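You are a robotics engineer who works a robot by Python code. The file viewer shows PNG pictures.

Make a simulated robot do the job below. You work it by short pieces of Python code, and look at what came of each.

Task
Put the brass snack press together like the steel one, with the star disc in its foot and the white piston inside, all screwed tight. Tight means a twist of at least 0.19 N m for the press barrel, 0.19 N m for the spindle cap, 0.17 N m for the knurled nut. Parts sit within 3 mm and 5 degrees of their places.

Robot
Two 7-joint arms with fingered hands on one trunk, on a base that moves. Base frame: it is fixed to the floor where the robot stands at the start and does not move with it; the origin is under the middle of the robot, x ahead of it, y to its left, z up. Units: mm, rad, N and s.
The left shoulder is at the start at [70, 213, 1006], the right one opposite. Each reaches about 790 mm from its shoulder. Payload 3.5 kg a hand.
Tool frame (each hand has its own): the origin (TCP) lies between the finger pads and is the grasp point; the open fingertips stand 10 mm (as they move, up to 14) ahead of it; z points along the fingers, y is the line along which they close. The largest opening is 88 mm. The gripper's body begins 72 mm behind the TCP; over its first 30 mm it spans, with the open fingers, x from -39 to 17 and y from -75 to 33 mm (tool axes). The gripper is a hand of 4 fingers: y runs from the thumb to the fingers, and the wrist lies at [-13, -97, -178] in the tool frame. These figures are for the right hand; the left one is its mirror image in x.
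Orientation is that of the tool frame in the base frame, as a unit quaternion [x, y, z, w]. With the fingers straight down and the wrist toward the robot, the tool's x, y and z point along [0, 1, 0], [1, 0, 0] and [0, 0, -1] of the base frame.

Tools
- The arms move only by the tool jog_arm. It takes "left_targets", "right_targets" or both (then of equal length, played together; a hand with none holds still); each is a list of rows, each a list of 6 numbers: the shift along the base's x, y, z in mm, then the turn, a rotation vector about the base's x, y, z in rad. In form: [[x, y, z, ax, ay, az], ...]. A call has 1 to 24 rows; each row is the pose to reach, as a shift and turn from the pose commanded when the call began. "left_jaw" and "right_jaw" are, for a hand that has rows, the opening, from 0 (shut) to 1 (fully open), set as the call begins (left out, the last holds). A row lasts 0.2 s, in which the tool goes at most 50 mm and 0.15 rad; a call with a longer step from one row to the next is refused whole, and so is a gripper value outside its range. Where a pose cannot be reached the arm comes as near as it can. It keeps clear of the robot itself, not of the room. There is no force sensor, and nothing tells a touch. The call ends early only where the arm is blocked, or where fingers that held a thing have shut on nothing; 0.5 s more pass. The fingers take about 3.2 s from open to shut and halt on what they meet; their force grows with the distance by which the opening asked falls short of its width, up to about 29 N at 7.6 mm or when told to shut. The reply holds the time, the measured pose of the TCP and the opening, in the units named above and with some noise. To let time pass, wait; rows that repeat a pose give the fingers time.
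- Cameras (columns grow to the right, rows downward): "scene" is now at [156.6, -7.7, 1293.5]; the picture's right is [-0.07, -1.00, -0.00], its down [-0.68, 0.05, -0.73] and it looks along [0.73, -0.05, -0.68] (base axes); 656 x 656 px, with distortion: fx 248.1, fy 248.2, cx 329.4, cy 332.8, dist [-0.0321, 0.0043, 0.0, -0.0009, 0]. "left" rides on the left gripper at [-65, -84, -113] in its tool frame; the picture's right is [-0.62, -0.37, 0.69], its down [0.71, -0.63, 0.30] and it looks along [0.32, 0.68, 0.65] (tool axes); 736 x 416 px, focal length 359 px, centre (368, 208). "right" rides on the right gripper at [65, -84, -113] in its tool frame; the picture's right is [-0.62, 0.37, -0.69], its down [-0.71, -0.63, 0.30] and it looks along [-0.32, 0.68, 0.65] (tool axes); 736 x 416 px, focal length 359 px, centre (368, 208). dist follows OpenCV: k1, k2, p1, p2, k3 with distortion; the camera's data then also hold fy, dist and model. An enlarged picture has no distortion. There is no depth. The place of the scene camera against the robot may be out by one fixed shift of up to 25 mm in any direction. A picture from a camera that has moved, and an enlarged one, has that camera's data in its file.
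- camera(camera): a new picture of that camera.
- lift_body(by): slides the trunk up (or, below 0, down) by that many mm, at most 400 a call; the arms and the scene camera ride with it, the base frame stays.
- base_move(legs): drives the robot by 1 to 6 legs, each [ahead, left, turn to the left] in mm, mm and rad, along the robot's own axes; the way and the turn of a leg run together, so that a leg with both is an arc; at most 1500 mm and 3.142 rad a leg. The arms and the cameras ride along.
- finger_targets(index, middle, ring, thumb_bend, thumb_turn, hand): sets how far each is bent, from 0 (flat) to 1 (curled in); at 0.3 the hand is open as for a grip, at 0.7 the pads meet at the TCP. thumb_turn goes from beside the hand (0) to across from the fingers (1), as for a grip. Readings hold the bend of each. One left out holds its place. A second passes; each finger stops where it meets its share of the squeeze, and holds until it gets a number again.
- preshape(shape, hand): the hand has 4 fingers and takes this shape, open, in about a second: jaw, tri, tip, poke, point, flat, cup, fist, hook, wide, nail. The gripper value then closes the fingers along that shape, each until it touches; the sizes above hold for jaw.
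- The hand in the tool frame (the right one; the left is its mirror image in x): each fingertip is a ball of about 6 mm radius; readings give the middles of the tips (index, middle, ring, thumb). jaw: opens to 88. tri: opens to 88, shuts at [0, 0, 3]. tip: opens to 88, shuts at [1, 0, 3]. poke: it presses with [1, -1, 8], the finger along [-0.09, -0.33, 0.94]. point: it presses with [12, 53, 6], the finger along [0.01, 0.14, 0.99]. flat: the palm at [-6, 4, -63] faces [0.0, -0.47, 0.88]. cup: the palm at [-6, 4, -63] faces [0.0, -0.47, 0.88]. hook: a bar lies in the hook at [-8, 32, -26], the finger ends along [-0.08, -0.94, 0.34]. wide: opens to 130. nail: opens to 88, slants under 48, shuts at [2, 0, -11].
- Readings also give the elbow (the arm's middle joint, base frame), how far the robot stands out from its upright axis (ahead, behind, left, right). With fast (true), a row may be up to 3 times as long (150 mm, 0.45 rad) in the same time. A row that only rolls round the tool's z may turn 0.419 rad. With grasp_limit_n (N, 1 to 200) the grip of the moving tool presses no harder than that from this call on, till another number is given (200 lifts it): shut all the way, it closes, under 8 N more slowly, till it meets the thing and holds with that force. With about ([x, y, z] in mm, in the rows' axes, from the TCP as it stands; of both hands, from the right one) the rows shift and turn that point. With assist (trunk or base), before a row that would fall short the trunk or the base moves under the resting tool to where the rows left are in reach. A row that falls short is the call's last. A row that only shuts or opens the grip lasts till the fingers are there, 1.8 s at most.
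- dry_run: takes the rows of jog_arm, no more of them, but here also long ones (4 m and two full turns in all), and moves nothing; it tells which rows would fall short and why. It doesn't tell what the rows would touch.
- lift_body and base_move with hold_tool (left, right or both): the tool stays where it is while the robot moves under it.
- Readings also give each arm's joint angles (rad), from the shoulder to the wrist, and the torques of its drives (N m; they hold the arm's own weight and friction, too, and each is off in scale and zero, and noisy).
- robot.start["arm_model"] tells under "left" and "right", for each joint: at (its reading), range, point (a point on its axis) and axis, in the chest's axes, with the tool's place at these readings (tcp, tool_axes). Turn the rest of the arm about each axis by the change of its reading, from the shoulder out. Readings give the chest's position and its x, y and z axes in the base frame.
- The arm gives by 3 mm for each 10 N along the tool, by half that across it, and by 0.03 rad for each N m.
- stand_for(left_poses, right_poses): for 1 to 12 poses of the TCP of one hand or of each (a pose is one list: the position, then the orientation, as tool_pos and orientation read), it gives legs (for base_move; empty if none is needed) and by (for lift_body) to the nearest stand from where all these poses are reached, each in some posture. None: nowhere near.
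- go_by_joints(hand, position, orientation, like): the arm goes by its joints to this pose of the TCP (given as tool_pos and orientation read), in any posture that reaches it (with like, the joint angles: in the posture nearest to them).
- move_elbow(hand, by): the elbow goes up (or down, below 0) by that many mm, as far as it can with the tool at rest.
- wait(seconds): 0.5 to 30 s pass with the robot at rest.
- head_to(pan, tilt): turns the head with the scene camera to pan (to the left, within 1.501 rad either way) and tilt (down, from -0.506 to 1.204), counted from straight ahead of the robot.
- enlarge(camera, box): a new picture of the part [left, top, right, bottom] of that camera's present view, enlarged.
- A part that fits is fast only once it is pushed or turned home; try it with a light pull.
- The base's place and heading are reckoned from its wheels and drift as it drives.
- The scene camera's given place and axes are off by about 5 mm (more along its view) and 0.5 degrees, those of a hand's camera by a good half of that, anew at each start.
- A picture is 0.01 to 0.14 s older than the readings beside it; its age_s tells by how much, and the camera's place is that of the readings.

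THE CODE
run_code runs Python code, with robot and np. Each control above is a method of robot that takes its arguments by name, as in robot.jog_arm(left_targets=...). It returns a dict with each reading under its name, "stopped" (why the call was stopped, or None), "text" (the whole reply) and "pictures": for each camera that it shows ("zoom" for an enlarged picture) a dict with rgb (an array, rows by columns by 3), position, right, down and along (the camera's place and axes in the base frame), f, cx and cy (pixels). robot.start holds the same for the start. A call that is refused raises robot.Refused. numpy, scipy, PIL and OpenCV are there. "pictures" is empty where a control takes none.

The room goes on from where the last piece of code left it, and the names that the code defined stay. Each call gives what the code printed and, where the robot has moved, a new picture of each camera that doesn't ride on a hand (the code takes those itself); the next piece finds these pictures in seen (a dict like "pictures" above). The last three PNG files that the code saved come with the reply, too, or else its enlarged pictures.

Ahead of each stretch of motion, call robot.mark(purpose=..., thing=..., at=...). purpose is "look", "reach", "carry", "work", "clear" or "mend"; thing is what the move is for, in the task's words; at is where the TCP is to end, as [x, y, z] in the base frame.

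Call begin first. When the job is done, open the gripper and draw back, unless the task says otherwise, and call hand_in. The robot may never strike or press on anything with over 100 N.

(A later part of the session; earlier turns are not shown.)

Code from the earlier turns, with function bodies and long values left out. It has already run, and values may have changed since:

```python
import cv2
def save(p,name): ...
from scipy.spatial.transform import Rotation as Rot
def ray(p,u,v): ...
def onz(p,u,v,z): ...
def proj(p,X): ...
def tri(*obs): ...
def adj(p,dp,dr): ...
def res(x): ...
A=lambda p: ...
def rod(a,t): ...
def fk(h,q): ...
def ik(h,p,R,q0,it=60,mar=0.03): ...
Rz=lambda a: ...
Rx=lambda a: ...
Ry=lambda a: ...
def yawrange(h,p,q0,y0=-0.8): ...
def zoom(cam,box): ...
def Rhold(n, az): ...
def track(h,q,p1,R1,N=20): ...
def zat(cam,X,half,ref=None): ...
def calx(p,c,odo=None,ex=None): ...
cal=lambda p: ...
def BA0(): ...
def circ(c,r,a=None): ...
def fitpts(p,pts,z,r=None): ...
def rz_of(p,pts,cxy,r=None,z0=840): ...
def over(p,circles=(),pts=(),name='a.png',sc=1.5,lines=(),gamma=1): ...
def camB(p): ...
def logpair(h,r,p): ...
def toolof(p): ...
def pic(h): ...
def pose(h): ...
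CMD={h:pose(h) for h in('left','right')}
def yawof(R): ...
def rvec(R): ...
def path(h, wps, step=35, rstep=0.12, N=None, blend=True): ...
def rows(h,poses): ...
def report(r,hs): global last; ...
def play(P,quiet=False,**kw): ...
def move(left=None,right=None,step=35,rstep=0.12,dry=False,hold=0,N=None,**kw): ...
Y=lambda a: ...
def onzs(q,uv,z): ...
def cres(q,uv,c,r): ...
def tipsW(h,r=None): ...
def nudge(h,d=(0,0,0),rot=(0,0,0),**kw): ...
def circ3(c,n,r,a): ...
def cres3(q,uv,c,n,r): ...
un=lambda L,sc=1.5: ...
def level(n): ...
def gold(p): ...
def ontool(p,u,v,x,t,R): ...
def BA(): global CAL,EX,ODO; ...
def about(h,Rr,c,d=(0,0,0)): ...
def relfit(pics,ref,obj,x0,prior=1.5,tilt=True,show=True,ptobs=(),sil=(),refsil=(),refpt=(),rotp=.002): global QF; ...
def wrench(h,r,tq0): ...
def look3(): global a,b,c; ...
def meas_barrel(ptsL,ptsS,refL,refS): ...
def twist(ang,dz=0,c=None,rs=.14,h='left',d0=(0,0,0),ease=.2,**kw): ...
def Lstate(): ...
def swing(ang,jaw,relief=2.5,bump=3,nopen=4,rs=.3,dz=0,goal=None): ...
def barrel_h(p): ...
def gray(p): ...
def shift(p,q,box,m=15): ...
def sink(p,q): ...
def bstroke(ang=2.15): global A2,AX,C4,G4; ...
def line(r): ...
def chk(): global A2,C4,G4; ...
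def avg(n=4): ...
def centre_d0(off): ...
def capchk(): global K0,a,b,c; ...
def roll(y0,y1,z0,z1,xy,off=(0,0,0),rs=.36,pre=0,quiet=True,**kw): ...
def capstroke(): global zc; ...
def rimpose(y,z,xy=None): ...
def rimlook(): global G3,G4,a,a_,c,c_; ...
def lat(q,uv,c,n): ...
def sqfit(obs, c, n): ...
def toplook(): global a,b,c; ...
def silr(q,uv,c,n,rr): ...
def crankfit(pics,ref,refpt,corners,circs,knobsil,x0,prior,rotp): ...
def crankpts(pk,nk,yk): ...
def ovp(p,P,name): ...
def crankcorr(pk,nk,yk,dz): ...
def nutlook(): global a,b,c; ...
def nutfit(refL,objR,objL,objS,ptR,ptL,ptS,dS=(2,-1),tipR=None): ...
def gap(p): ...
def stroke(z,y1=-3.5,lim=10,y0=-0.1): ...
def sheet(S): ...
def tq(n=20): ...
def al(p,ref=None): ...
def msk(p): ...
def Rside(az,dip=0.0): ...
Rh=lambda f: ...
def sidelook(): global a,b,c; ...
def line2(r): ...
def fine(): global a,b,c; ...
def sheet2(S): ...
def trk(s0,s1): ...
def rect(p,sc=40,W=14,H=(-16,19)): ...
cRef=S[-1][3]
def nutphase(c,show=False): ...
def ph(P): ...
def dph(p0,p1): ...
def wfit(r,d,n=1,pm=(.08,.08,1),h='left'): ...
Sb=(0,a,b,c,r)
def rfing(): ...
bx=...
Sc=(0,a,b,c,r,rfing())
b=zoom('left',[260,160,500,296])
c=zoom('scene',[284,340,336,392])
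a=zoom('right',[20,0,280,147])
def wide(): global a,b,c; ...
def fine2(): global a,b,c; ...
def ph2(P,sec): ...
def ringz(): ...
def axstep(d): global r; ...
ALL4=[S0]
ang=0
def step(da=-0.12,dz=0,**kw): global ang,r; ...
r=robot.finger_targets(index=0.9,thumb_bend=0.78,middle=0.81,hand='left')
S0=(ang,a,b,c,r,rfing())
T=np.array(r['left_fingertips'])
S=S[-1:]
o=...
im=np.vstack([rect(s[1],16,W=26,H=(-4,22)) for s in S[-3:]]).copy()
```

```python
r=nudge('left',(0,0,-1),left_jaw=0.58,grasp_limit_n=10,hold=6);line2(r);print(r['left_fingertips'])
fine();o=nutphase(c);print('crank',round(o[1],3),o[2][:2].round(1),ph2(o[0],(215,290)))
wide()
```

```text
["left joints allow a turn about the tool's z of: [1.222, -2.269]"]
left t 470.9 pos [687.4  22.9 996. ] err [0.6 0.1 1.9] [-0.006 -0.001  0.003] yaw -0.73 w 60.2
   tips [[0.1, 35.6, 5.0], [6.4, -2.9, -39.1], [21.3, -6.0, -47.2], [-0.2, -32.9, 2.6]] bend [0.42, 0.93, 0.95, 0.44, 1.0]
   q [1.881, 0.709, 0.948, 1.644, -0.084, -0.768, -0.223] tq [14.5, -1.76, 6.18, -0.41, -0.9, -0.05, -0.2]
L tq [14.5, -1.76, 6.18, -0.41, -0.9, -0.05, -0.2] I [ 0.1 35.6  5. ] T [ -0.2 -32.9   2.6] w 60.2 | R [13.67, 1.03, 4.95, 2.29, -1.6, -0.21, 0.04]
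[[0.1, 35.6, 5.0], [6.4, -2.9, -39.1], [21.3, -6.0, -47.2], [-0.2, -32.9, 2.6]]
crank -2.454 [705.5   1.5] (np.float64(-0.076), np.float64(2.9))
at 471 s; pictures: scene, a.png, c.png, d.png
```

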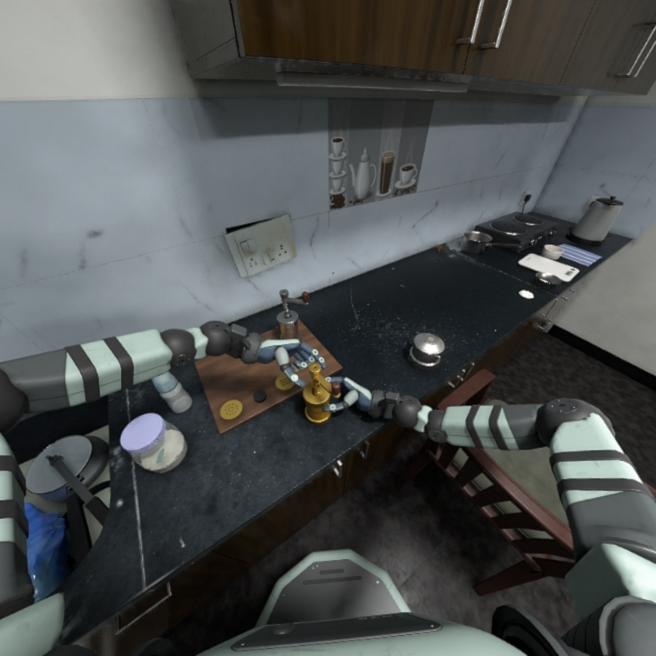

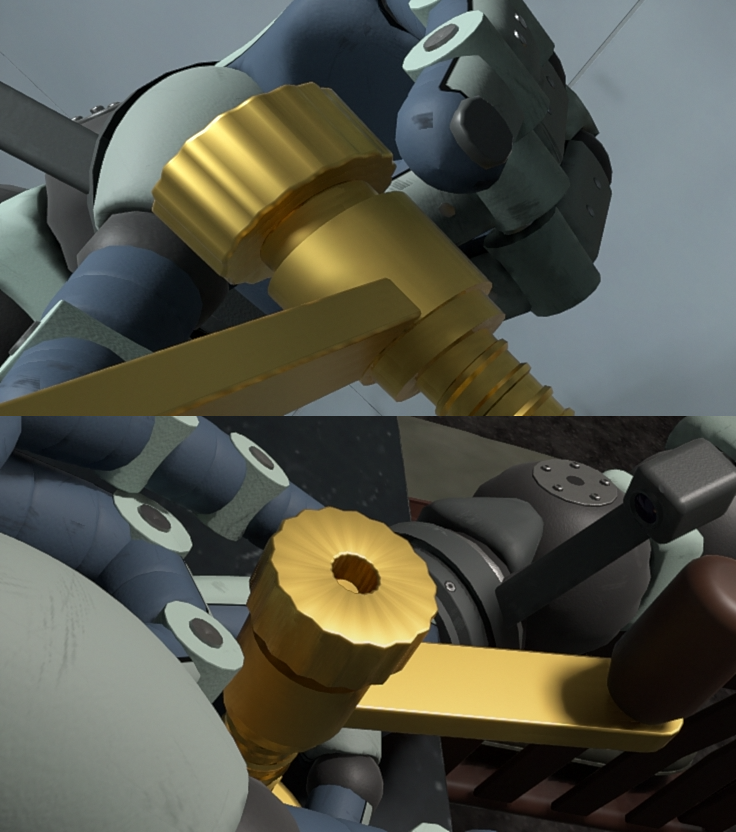

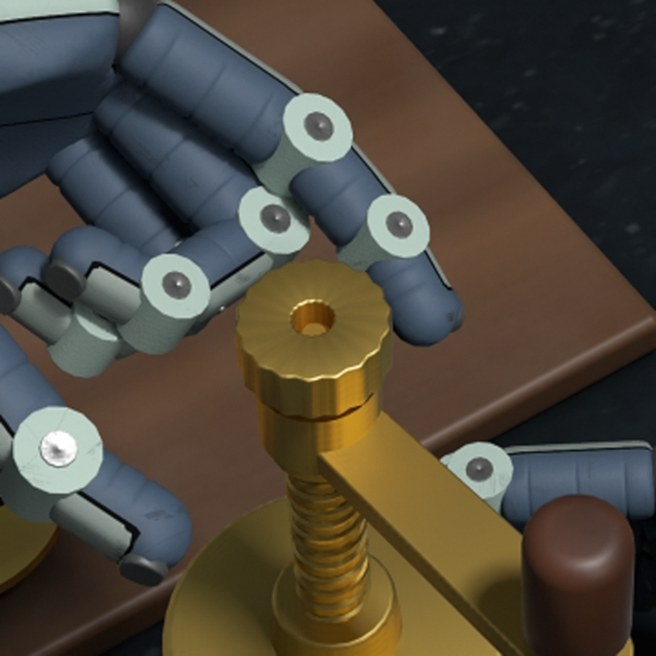

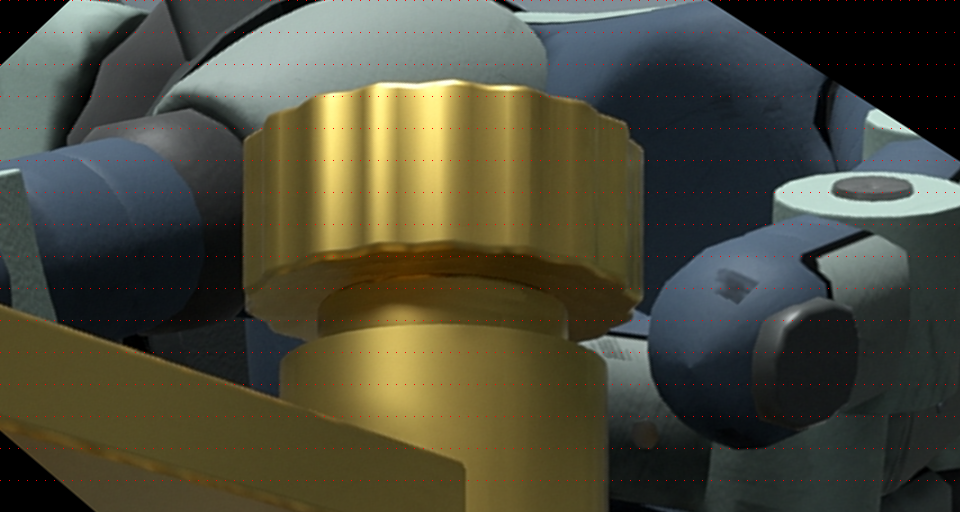

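```python
AZ=-1.6;R0=Rside(AZ);cN=np.array([697.2,16.8,998.2]);pg=cN-R0@np.array([0,0,2.4]);p,R=CMD['left']
robot.mark(purpose='reach',thing='knurled nut',at=[float(v) for v in pg])
Rh=lambda f:Rot.from_rotvec(f*rvec(R0@R.T)).as_matrix()@R
r=move(left=[(cN-3*Rh(.3)[:,2]+[0,0,1.5],Rh(.3)),(pg,R0)],rstep=.13,left_jaw=0.42);line2(r);rB=r
fine();Sd=(0,a,b,c,r,rfing());o=nutphase(c);print('crank',round(o[1],3),o[2][:2].round(1),ph2(o[0],(215,290)))
print('vs stroke3 open',shift(Sb[2],b,(325,240,425,335),40),'vs later open',shift(Sc[2],b,(325,240,425,335),40))
wide()
```

```text
["left joints allow a turn about the tool's z of: [1.92, -4.189]"]
left t 473.3 pos [698.3  19.1 999. ] err [ 1.  -0.1  0.8] [-0.001  0.005  0.003] yaw -0.026 w 37.5
   tips [[0.3, 23.9, 3.2], [7.0, -2.9, -39.6], [20.8, -5.9, -45.7], [-0.2, -24.9, 1.5]] bend [0.53, 0.93, 0.95, 0.53, 1.0]
   q [1.522, 0.951, 1.04, 2.114, -0.531, 0.134, -0.309] tq [11.53, 0.43, 5.87, 2.87, -1.22, -0.26, -0.25]
L tq [11.53, 0.43, 5.87, 2.87, -1.22, -0.26, -0.25] I [ 0.3 23.9  3.2] T [ -0.2 -24.9   1.5] w 37.5 | R [13.7, 0.68, 5.13, 2.39, -1.66, -0.19, 0.0]
crank -2.453 [705.4   1.5] (np.float64(-0.082), np.float64(2.7))
vs stroke3 open [4.56 6.31 0.87] vs later open [-1.6   3.71  0.93]
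at 473 s; pictures: scene, a.png, c.png, d.png
```

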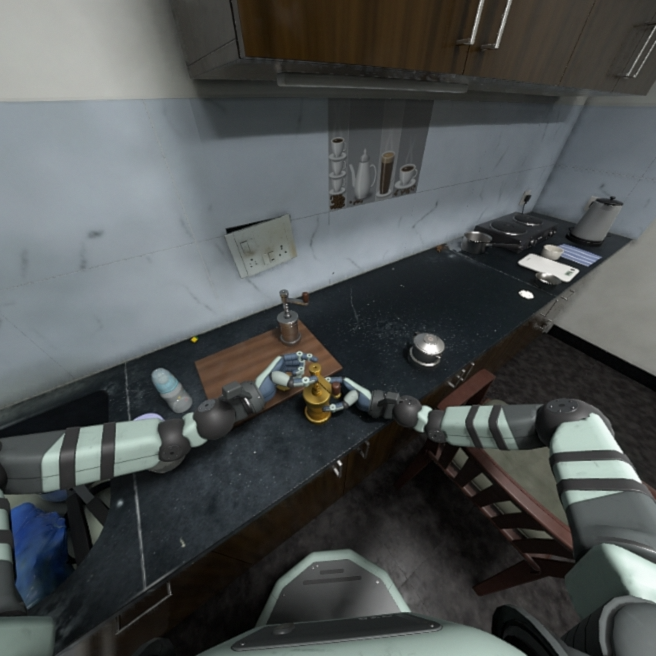

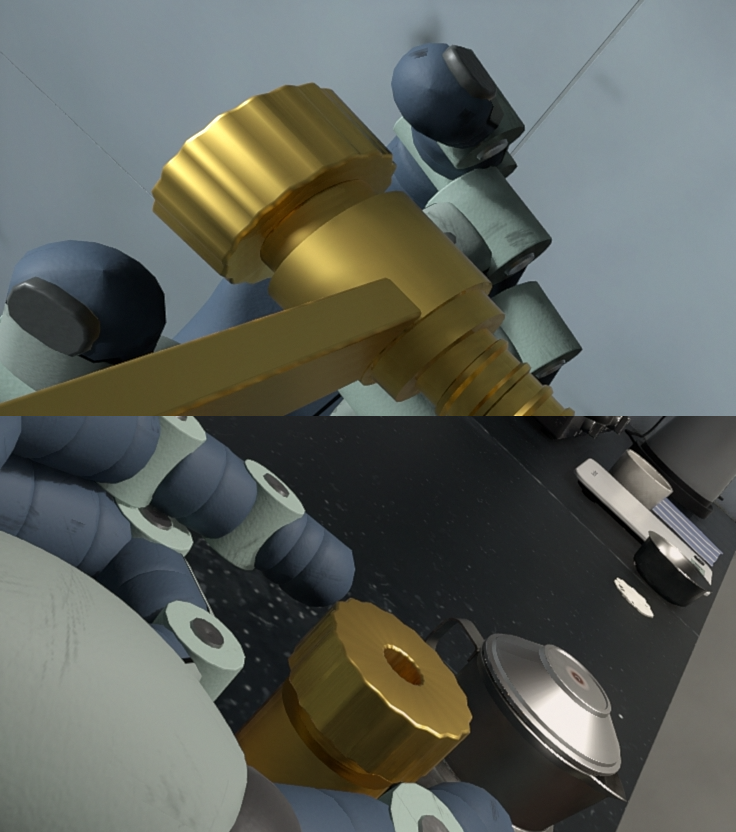

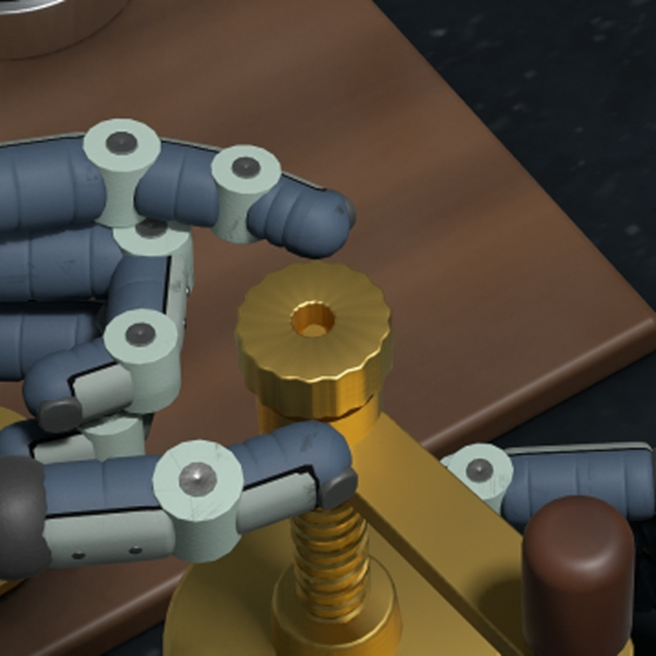

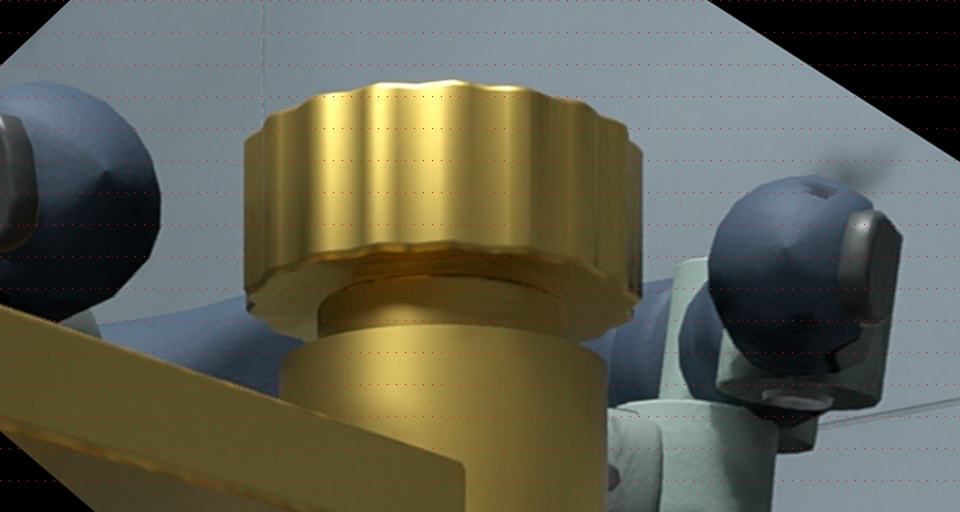

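```python
S=[]
for F in (11,17,23):
    r=nudge('left',left_jaw=0,grasp_limit_n=F,quiet=True);line2(r);fine();S.append((F,a,b,c,r,rfing()));o=nutphase(c)
    h=shift(S[0][2],b,(325,240,425,335),30);print('   crank',round(o[1],3),o[2][:2].round(1),ph2(o[0],(215,290))[0],h)
    T=np.array(r['left_fingertips'])
    if T[0,1]-T[3,1]<24 or np.hypot(*h[:2])>18:break
sheet2(S)
im=np.vstack([rect(s[1],16,W=26,H=(-4,22)) for s in S[-3:]]).copy()
for v in range(0,im.shape[0],32):im[v,::9]=(255,0,0)
save(im,'e.png')
```

```text
L tq [11.69, 0.59, 5.79, 2.51, -1.21, -0.19, -0.22] I [-0.7 14.6  3.2] T [ -0.5 -15.8   3.1] w 19.9 | R [13.83, 1.3, 5.37, 2.5, -1.76, -0.39, 0.08]
   crank -2.452 [705.4   1.5] -0.081 [ 0. -0.  1.]
L tq [12.35, 0.75, 6.37, 2.5, -1.41, -0.14, -0.18] I [-2.  15.1  3.5] T [ -1.  -15.8   3.2] w 19.9 | R [14.58, 1.32, 5.36, 2.57, -1.76, -0.26, 0.01]
   crank -2.454 [705.5   1.5] -0.086 [13.01 -8.08  1.  ]
L tq [11.28, 0.39, 5.6, 2.14, -0.98, 0.02, -0.17] I [-1.1 14.6  3.6] T [  0.1 -15.7   2.9] w 19.0 | R [13.98, 0.93, 5.15, 2.59, -1.81, -0.32, 0.05]
   crank -2.453 [705.4   1.5] -0.084 [-1.46  3.46  0.99]
at 476 s; pictures: scene, a.png, e.png
```

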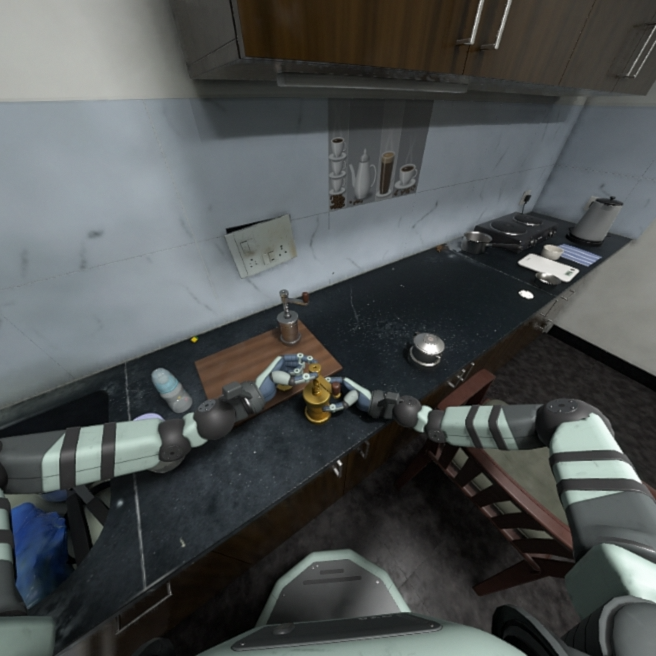

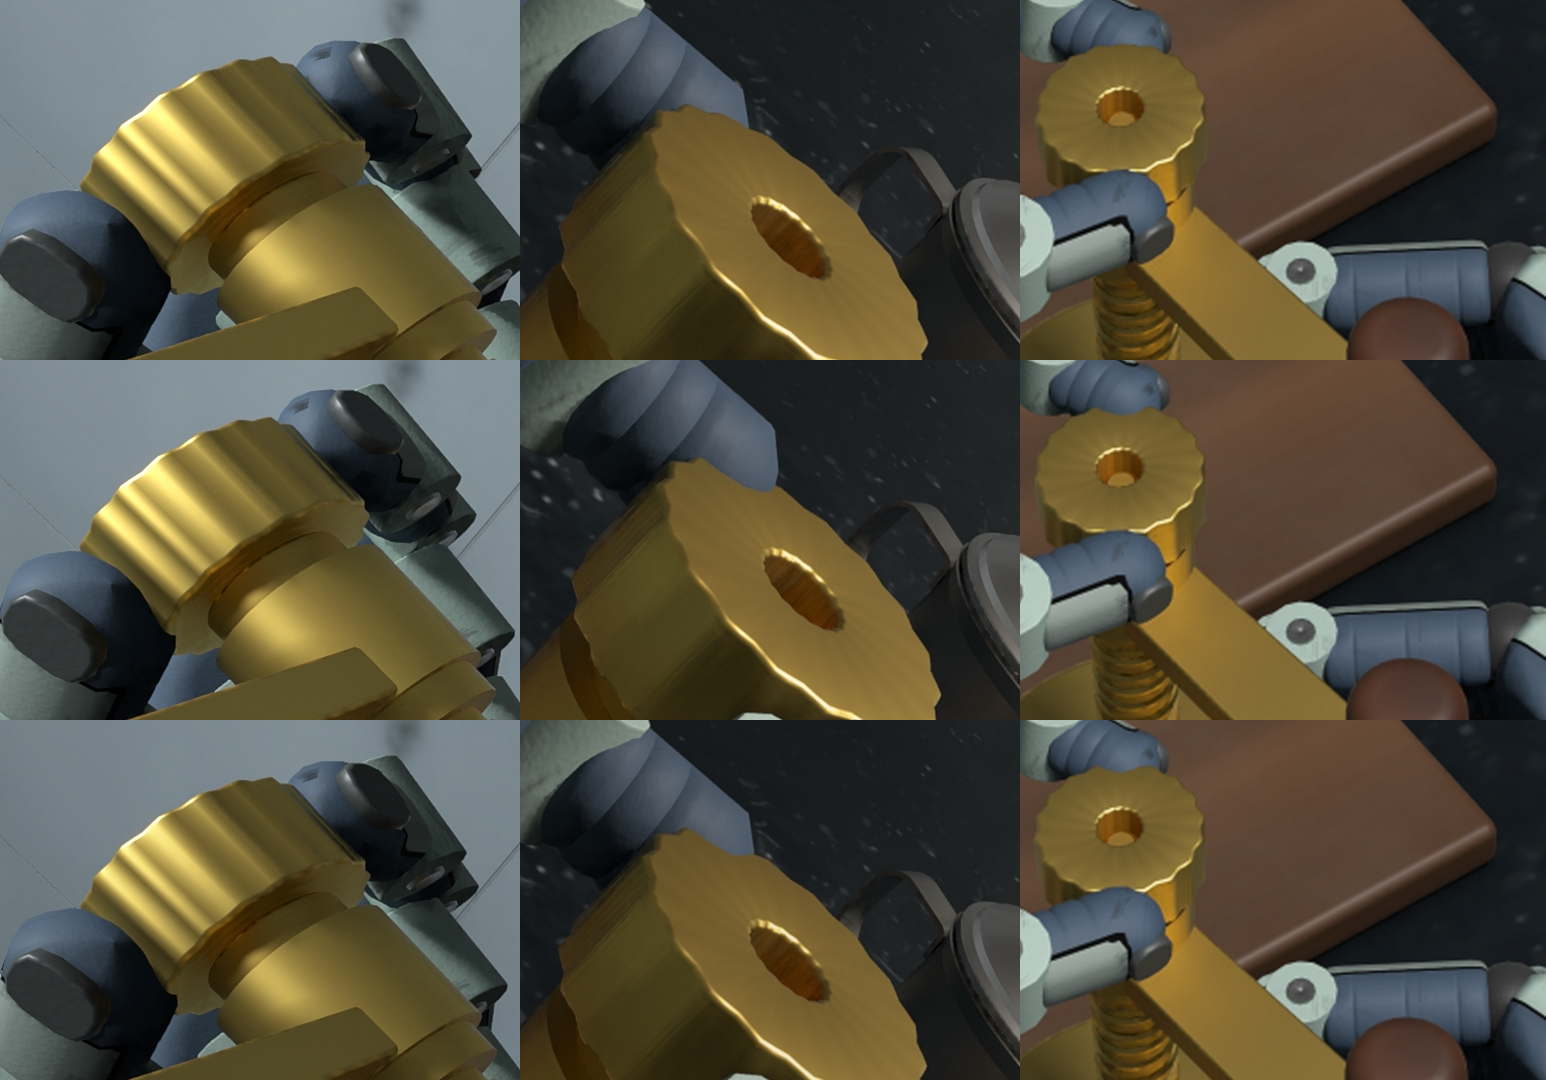

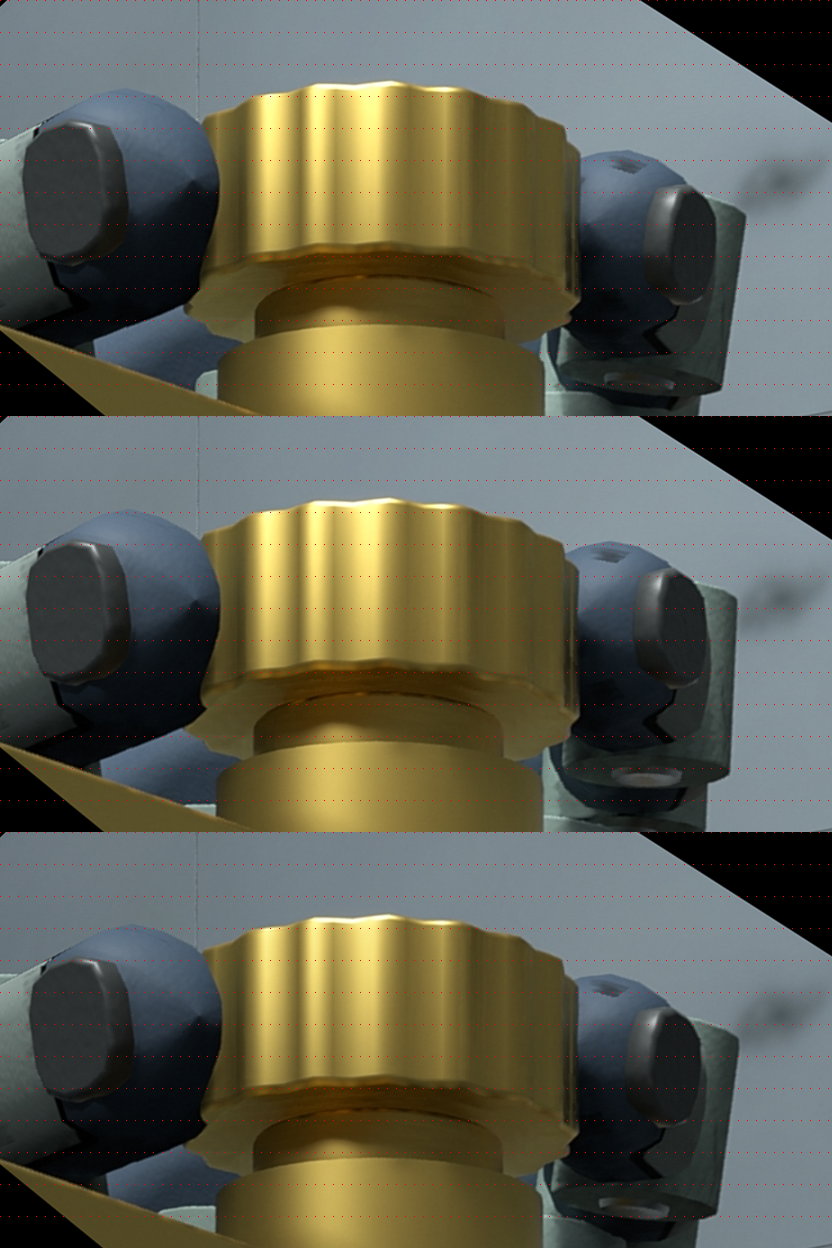

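```python
robot.mark(purpose='work',thing='knurled nut',at=[float(v) for v in CMD['left'][0]])
S0=S[-1];S=[S0];ALL5=[S0];ang=0
cN=CMD['left'][0]+2.8*CMD['left'][1][:,2]
def step(da=-0.09,dz=0,**kw):
    global ang,r
    r=twist(da,dz,cN,rs=.145,ease=0,quiet=True,**kw);ang+=da;line2(r);fine();S.append((ang,a,b,c,r,rfing()));ALL5.append(S[-1])
    h=shift(S0[2],b,(325,235,435,335),40);o=nutphase(c);k=float(ph2(o[0],(215,290))[0])
    print('   ang',round(ang,2),'knurl',k,'crank',round(o[1],3),'rel',round(k-o[1],3),o[2][:2].round(1),h,[tuple(float(v) for v in shift(Sd[5],S[-1][5],bx[k],10)[:2]) for k in('thumbDIP','idxDIP','bg2')])
    T=np.array(r['left_fingertips']);return T[0,1]-T[3,1]>25 and np.hypot(*h[:2])<20
for i in range(3):
    if not step():break
sheet2(S[-4:])
im=np.vstack([rect(s[1],16,W=26,H=(-4,22)) for s in S[-3:]]).copy()
for v in range(0,im.shape[0],32):im[v,::9]=(255,0,0)
save(im,'e.png')
```

```text
L tq [11.61, -0.06, 5.12, 1.86, -0.56, -0.21, -0.17] I [ 0.8 13.5  2.6] T [ -0.8 -15.7   2.7] w 17.9 | R [13.97, 1.76, 5.32, 2.8, -1.84, -0.17, 0.04]
   ang -0.09 knurl -0.121 crank -2.474 rel 2.353 [705.5   1.8] [1.7  4.2  0.97] [(-0.98, -1.02), (-0.16, -0.16), (-0.95, 0.17)]
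L tq [11.13, -2.48, 5.74, 3.12, -0.85, -0.82, -0.18] I [-1.3  7.5  0.6] T [-1.8 -7.4 -0.3] w 16.0 | R [13.43, -0.64, 5.04, 2.45, -1.1, 0.12, 0.02]
   ang -0.18 knurl 0.068 crank -2.386 rel 2.454 [702.2  -4.2] [-40.   -12.35   0.22] [(-1.7, 3.78), (-1.4, -0.11), (1.13, 2.19)]
at 478 s; pictures: scene, a.png, e.png
```

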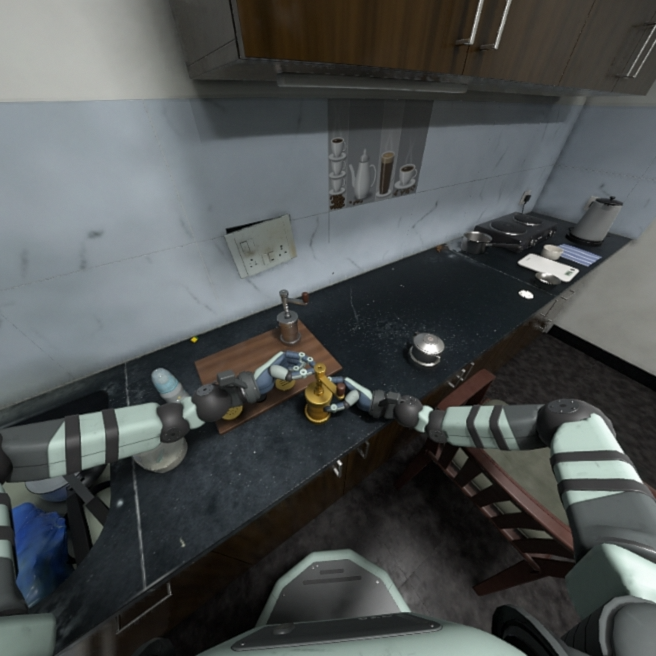

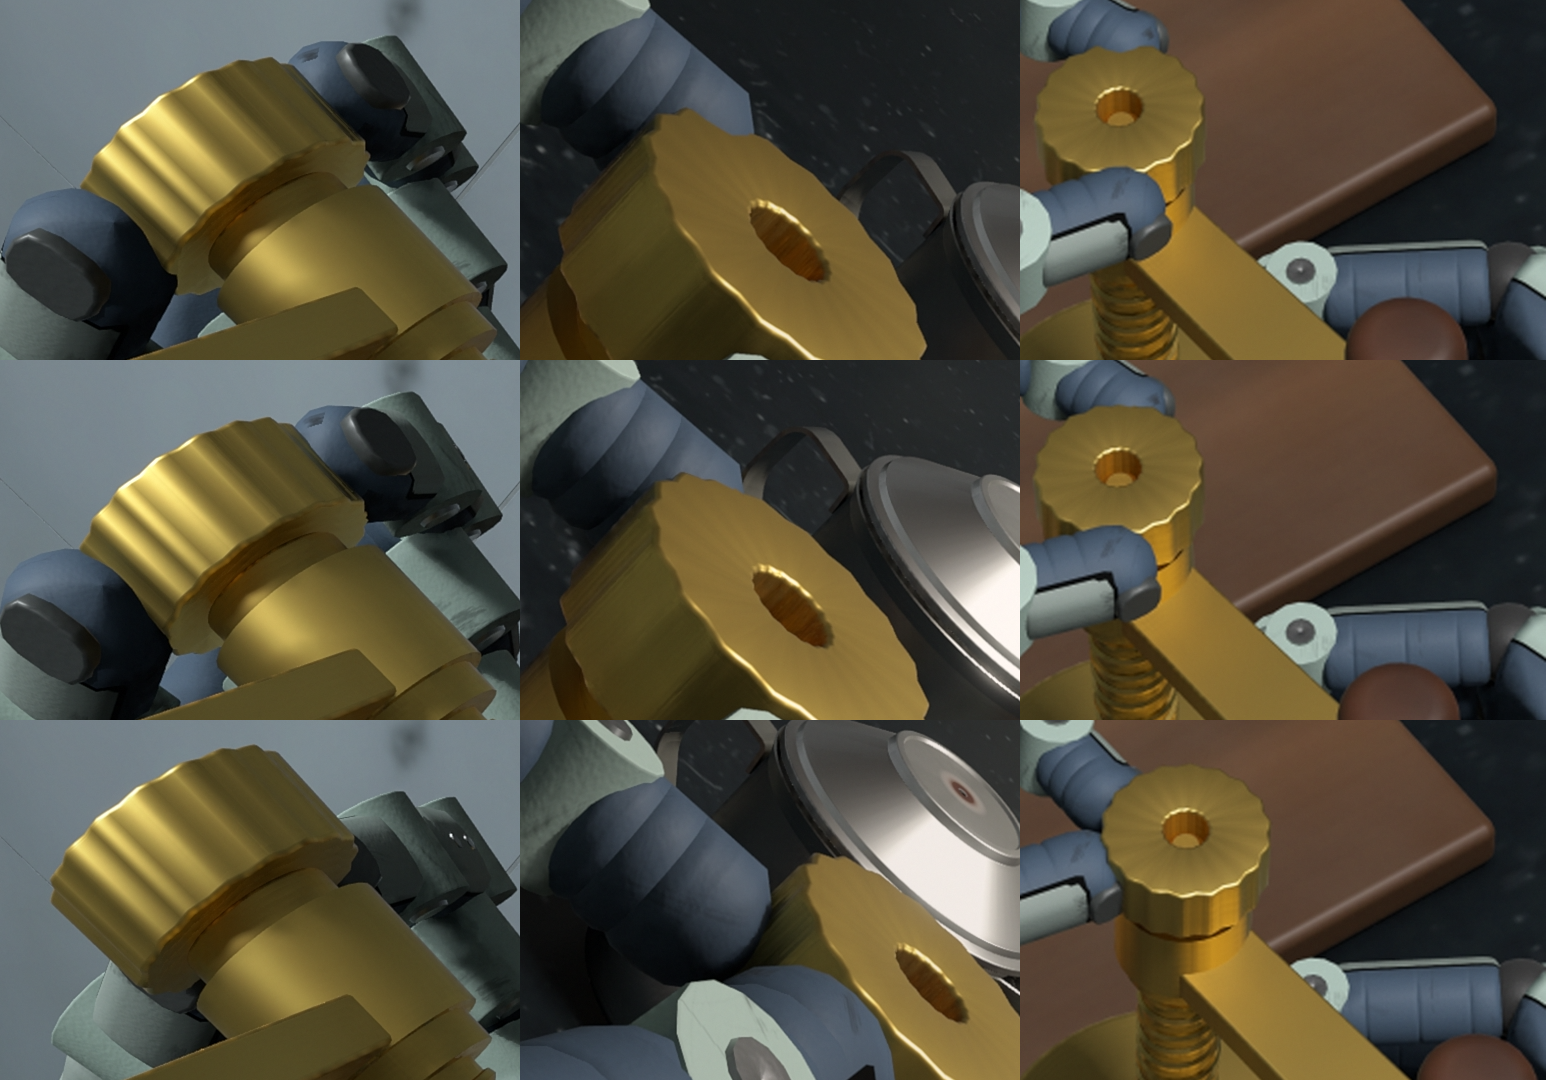

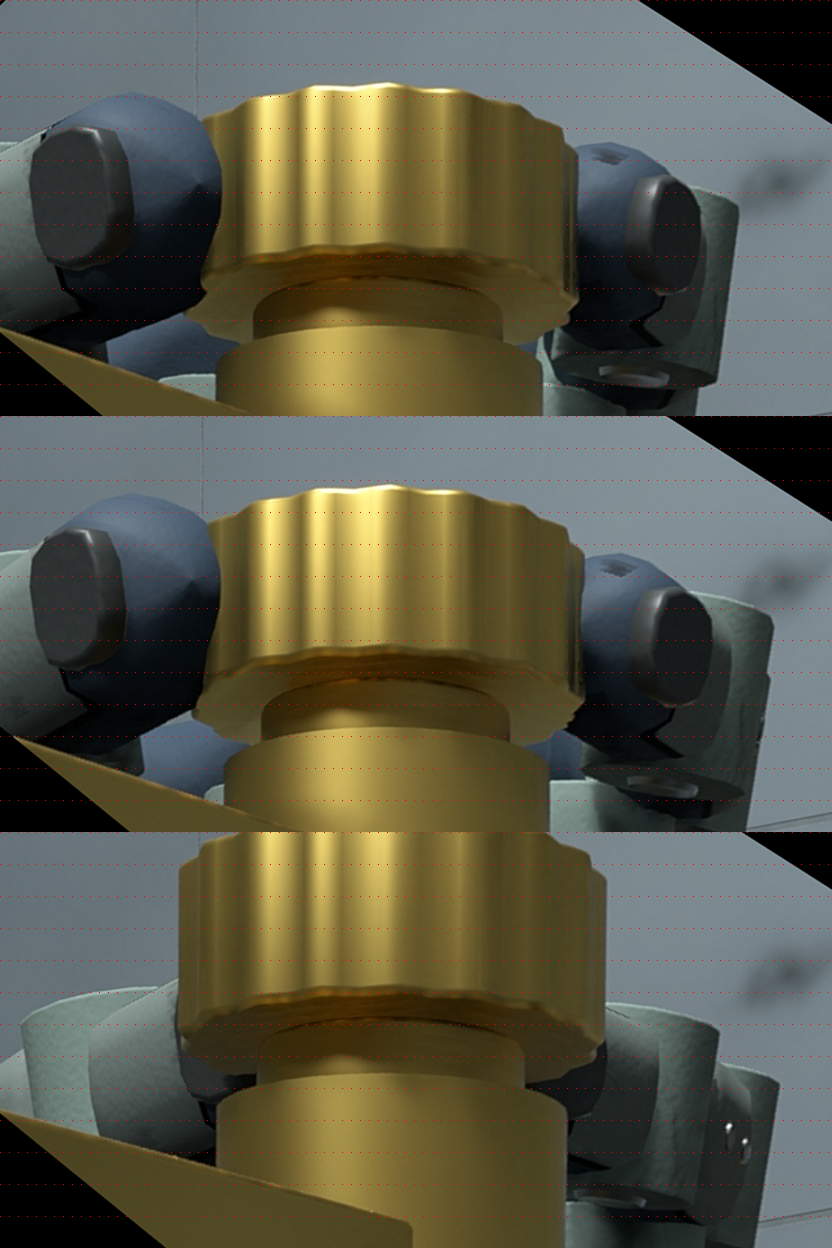

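```python
p,R=CMD['left']
robot.mark(purpose='clear',thing='knurled nut',at=[float(v) for v in p-16*R[:,2]])
r=play({'left':[(p-d*R[:,2],R) for d in (3,7,11,16)]},left_jaw=0.42,grasp_limit_n=10);line2(r);print(r['right_fingertips'])
for i in range(3):
    fine();o=nutphase(c);k=float(ph2(o[0],(215,290))[0]);print('crank',round(o[1],3),o[2][:2].round(1),k,'rel',round(k-o[1],3),float(ph2(o[0],(170,250))[0]),float(ph2(o[0],(-70,70))[0]))
o=nutphase(Sd[3]);print('before',round(o[1],3),float(ph2(o[0],(215,290))[0]),float(ph2(o[0],(170,250))[0]),float(ph2(o[0],(-70,70))[0]))
wide()
```

```text
["left joints allow a turn about the tool's z of: [1.571, -4.538]"]
left t 479.0 pos [703.   32.9 998.9] err [ 1.9 -1.9  0.7] [-0.     0.001  0.002] yaw -0.207 w 47.1
   tips [[-0.5, 24.4, 4.5], [7.2, -2.9, -40.5], [21.1, -5.9, -45.2], [2.0, -36.6, 0.8]] bend [0.53, 0.93, 0.95, 0.44, 1.0]
   q [1.574, 0.958, 1.023, 1.963, -0.473, -0.176, -0.199] tq [12.57, 0.28, 5.9, 2.01, -1.09, -0.2, -0.25]
L tq [12.57, 0.28, 5.9, 2.01, -1.09, -0.2, -0.25] I [-0.5 24.4  4.5] T [  2.  -36.6   0.8] w 47.1 | R [13.72, 0.13, 4.56, 3.15, -1.32, -0.52, -0.02]
[[5.0, 21.3, 3.6], [-10.5, 24.2, 3.1], [-22.9, 25.3, 0.0], [2.1, -7.9, -0.4]]
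crank -2.51 [699.6  -0.2] -0.123 rel 2.387 -0.063 -0.109
crank -2.504 [699.  -0.] -0.104 rel 2.4 -0.089 -0.09
crank -2.512 [699.5  -0.3] -0.145 rel 2.367 -0.148 0.017
before -2.453 -0.082 -0.082 -0.061
at 482 s; pictures: scene, a.png, c.png, d.png
```

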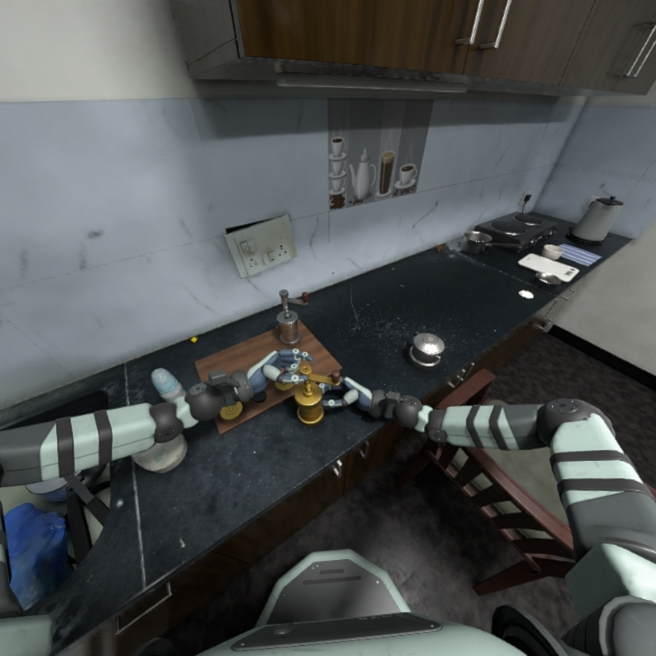

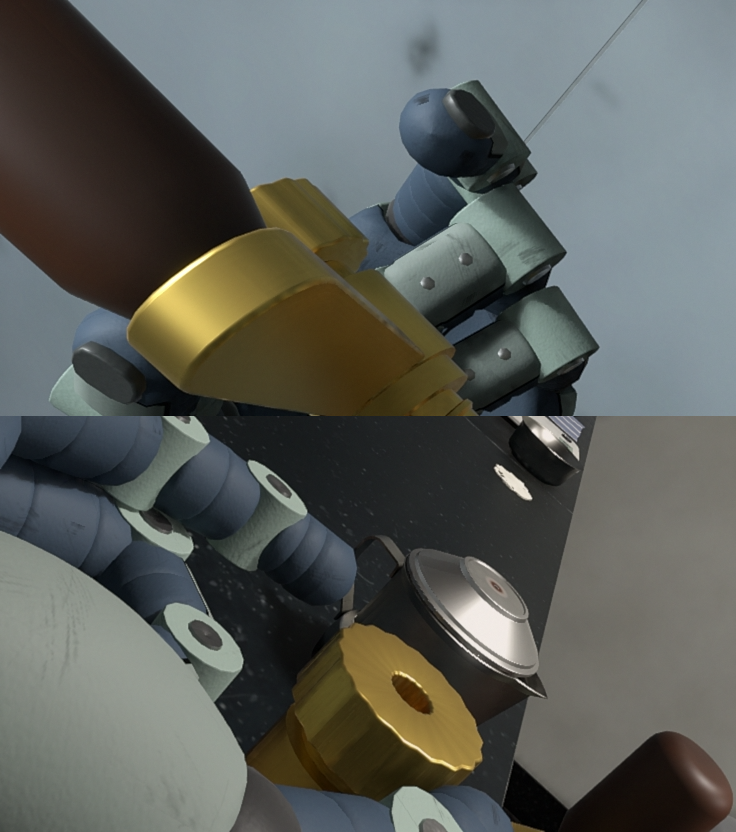

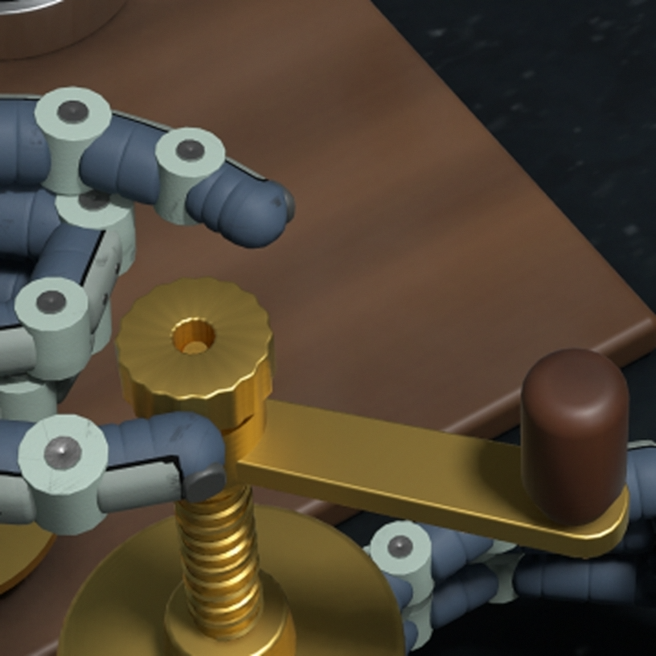

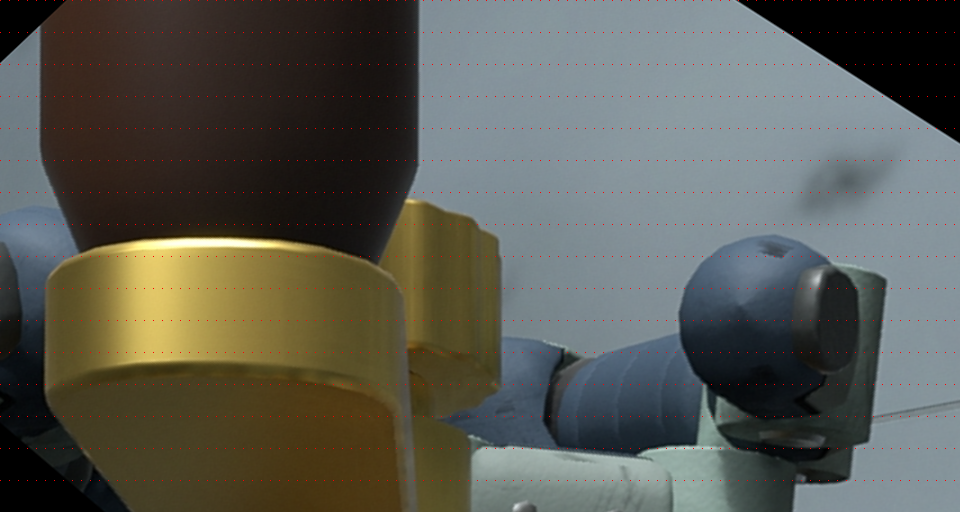

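```python
w=zoom('scene',[265,340,365,440]);save(w,'a.png');save(np.vstack([pic('right')['rgb'],pic('left')['rgb']]),'b.png')
cz=zoom('scene',[294,350,342,398]);save(cz,'c.png')
```

```text
at 485 s; pictures: a.png, b.png, c.png
```

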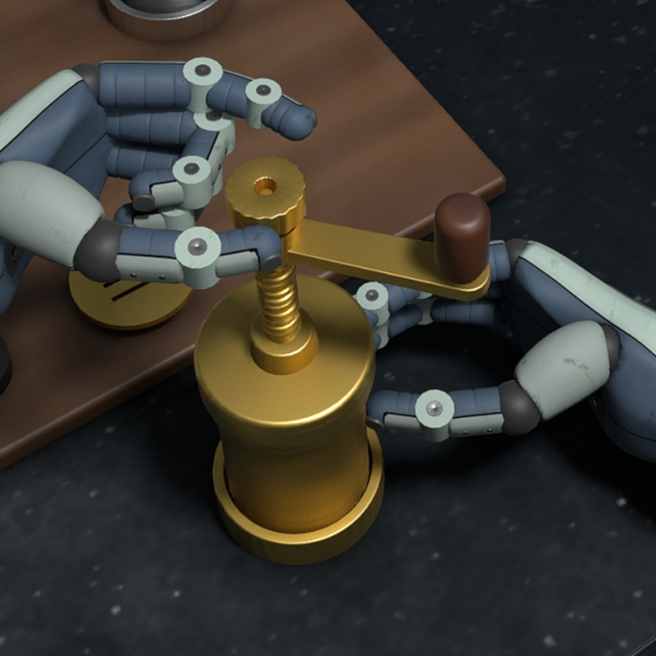

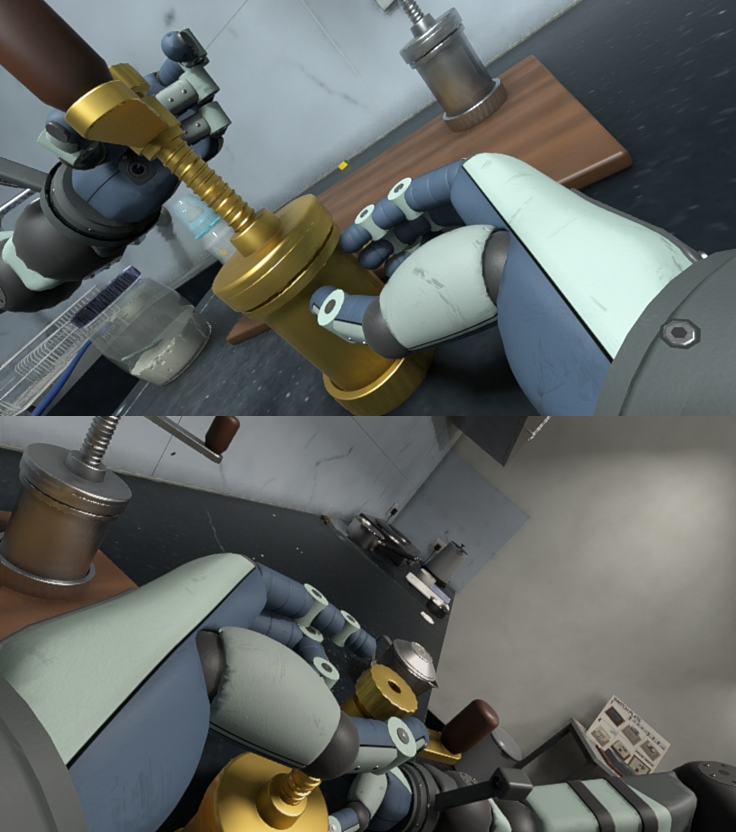

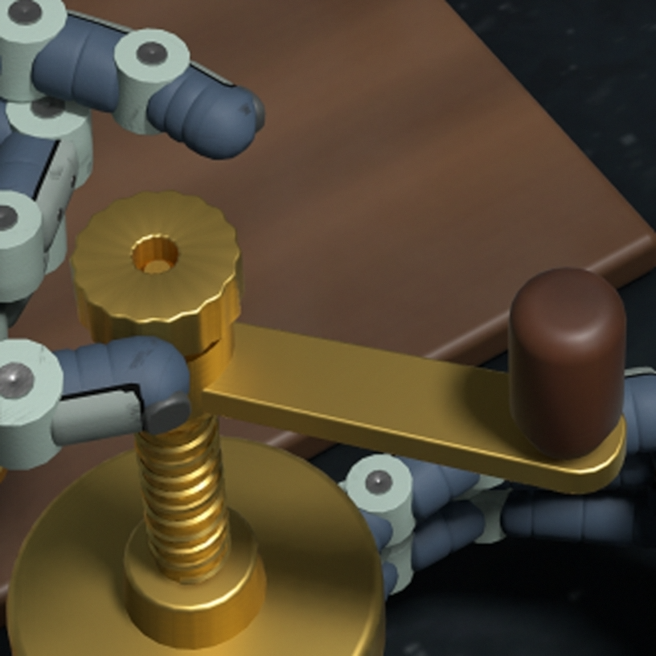

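```python
def unwrap(c,u0,v0):
    X0=onz(c,u0,v0,1005.);th=np.radians(np.arange(0,360,1.));rs=np.arange(10.5,14.6,.08)
    X=X0+rs[:,None,None]*np.stack([np.cos(th),np.sin(th),0*th],1)[None]
    uv=proj(c,X.reshape(-1,3)).reshape(len(rs),len(th),2).astype(np.float32)
    return cv2.remap(c['rgb'],uv[...,0],uv[...,1],cv2.INTER_CUBIC),X0
T_=gray(cRef)[203:258,200:262];M=cv2.matchTemplate(gray(cz)[200:320,100:220],T_,cv2.TM_CCOEFF_NORMED);j,i=np.unravel_index(M.argmax(),M.shape);u0,v0=100+i+30.5,200+j+28;print(u0,v0)
P,X0=unwrap(cz,u0,v0);K=onz(cz,569,297,1012.);cr=np.arctan2(*(K-X0)[1::-1]);print(X0,cr,np.linalg.norm((K-X0)[:2]),[ph2(P,s) for s in((215,290),(-70,70))])
o=nutphase(Sd[3]);print(o[1],[ph2(o[0],s) for s in((215,290),(-70,70))])
print('rel now',(ph2(P,(215,290))[0]-cr-2.2)%(2*np.pi/18)+2.2)
save(np.hstack([Sd[3]['rgb'],cz['rgb']]),'a.png')
save(np.ascontiguousarray(np.vstack([cv2.resize(x,None,fx=3,fy=2,interpolation=cv2.INTER_CUBIC) for x in (o[0],P)])),'d.png')
```

```text
154.5 255
[ 703.361   20.715 1005.   ] -1.8515048736856148 63.41456784357457 [(np.float64(0.167), np.float64(2.8)), (np.float64(0.155), np.float64(3.1))]
-2.4525517736751326 [(np.float64(-0.082), np.float64(2.7)), (np.float64(-0.061), np.float64(2.8))]
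rel now 2.3675707240844805
at 485 s; pictures: a.png, d.png
```

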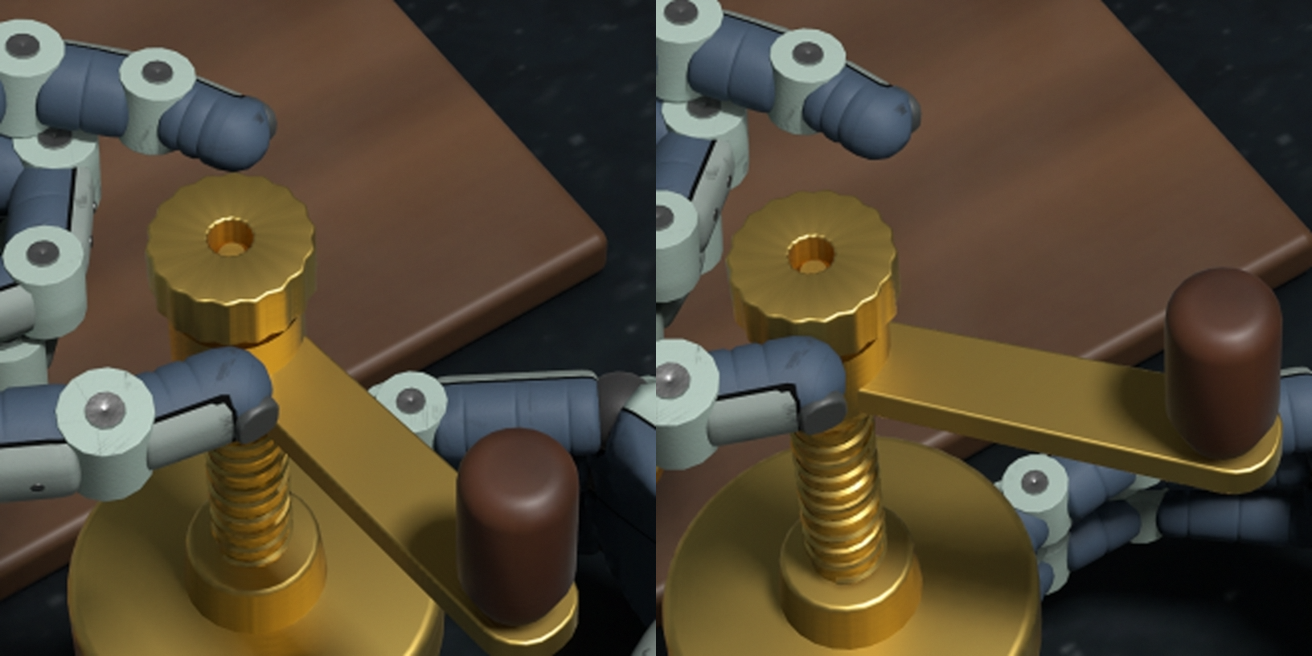

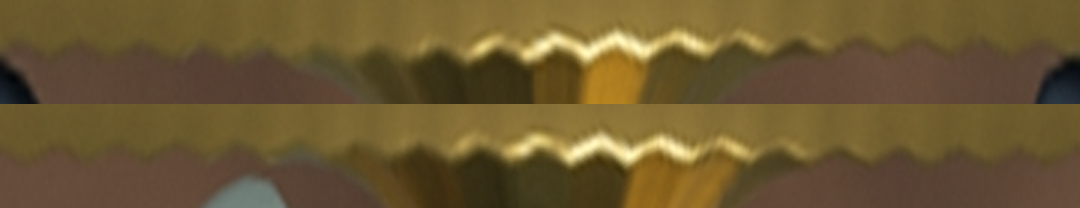

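```python
for h in ('left','right'):
    print(h, np.round(CMD[h][0],1)); print(np.round(CMD[h][1],3))
z=zoom('scene',[245,320,385,460])
try:
    save(z,'z.png')
except Exception as e:
    print(e)
try:
    save(pic('left'),'l.png'); save(pic('right'),'r.png')
except Exception as e:
    print(e)
```

```text
left [701.1  34.8 998.2]
[[-0.     0.978 -0.208]
 [ 0.    -0.208 -0.978]
 [-1.     0.     0.   ]]
right [701.3   6.1 883.5]
[[-0.     0.955 -0.296]
 [-0.     0.296  0.955]
 [ 1.     0.     0.   ]]
at 488 s; pictures: z.png, l.png, r.png
```

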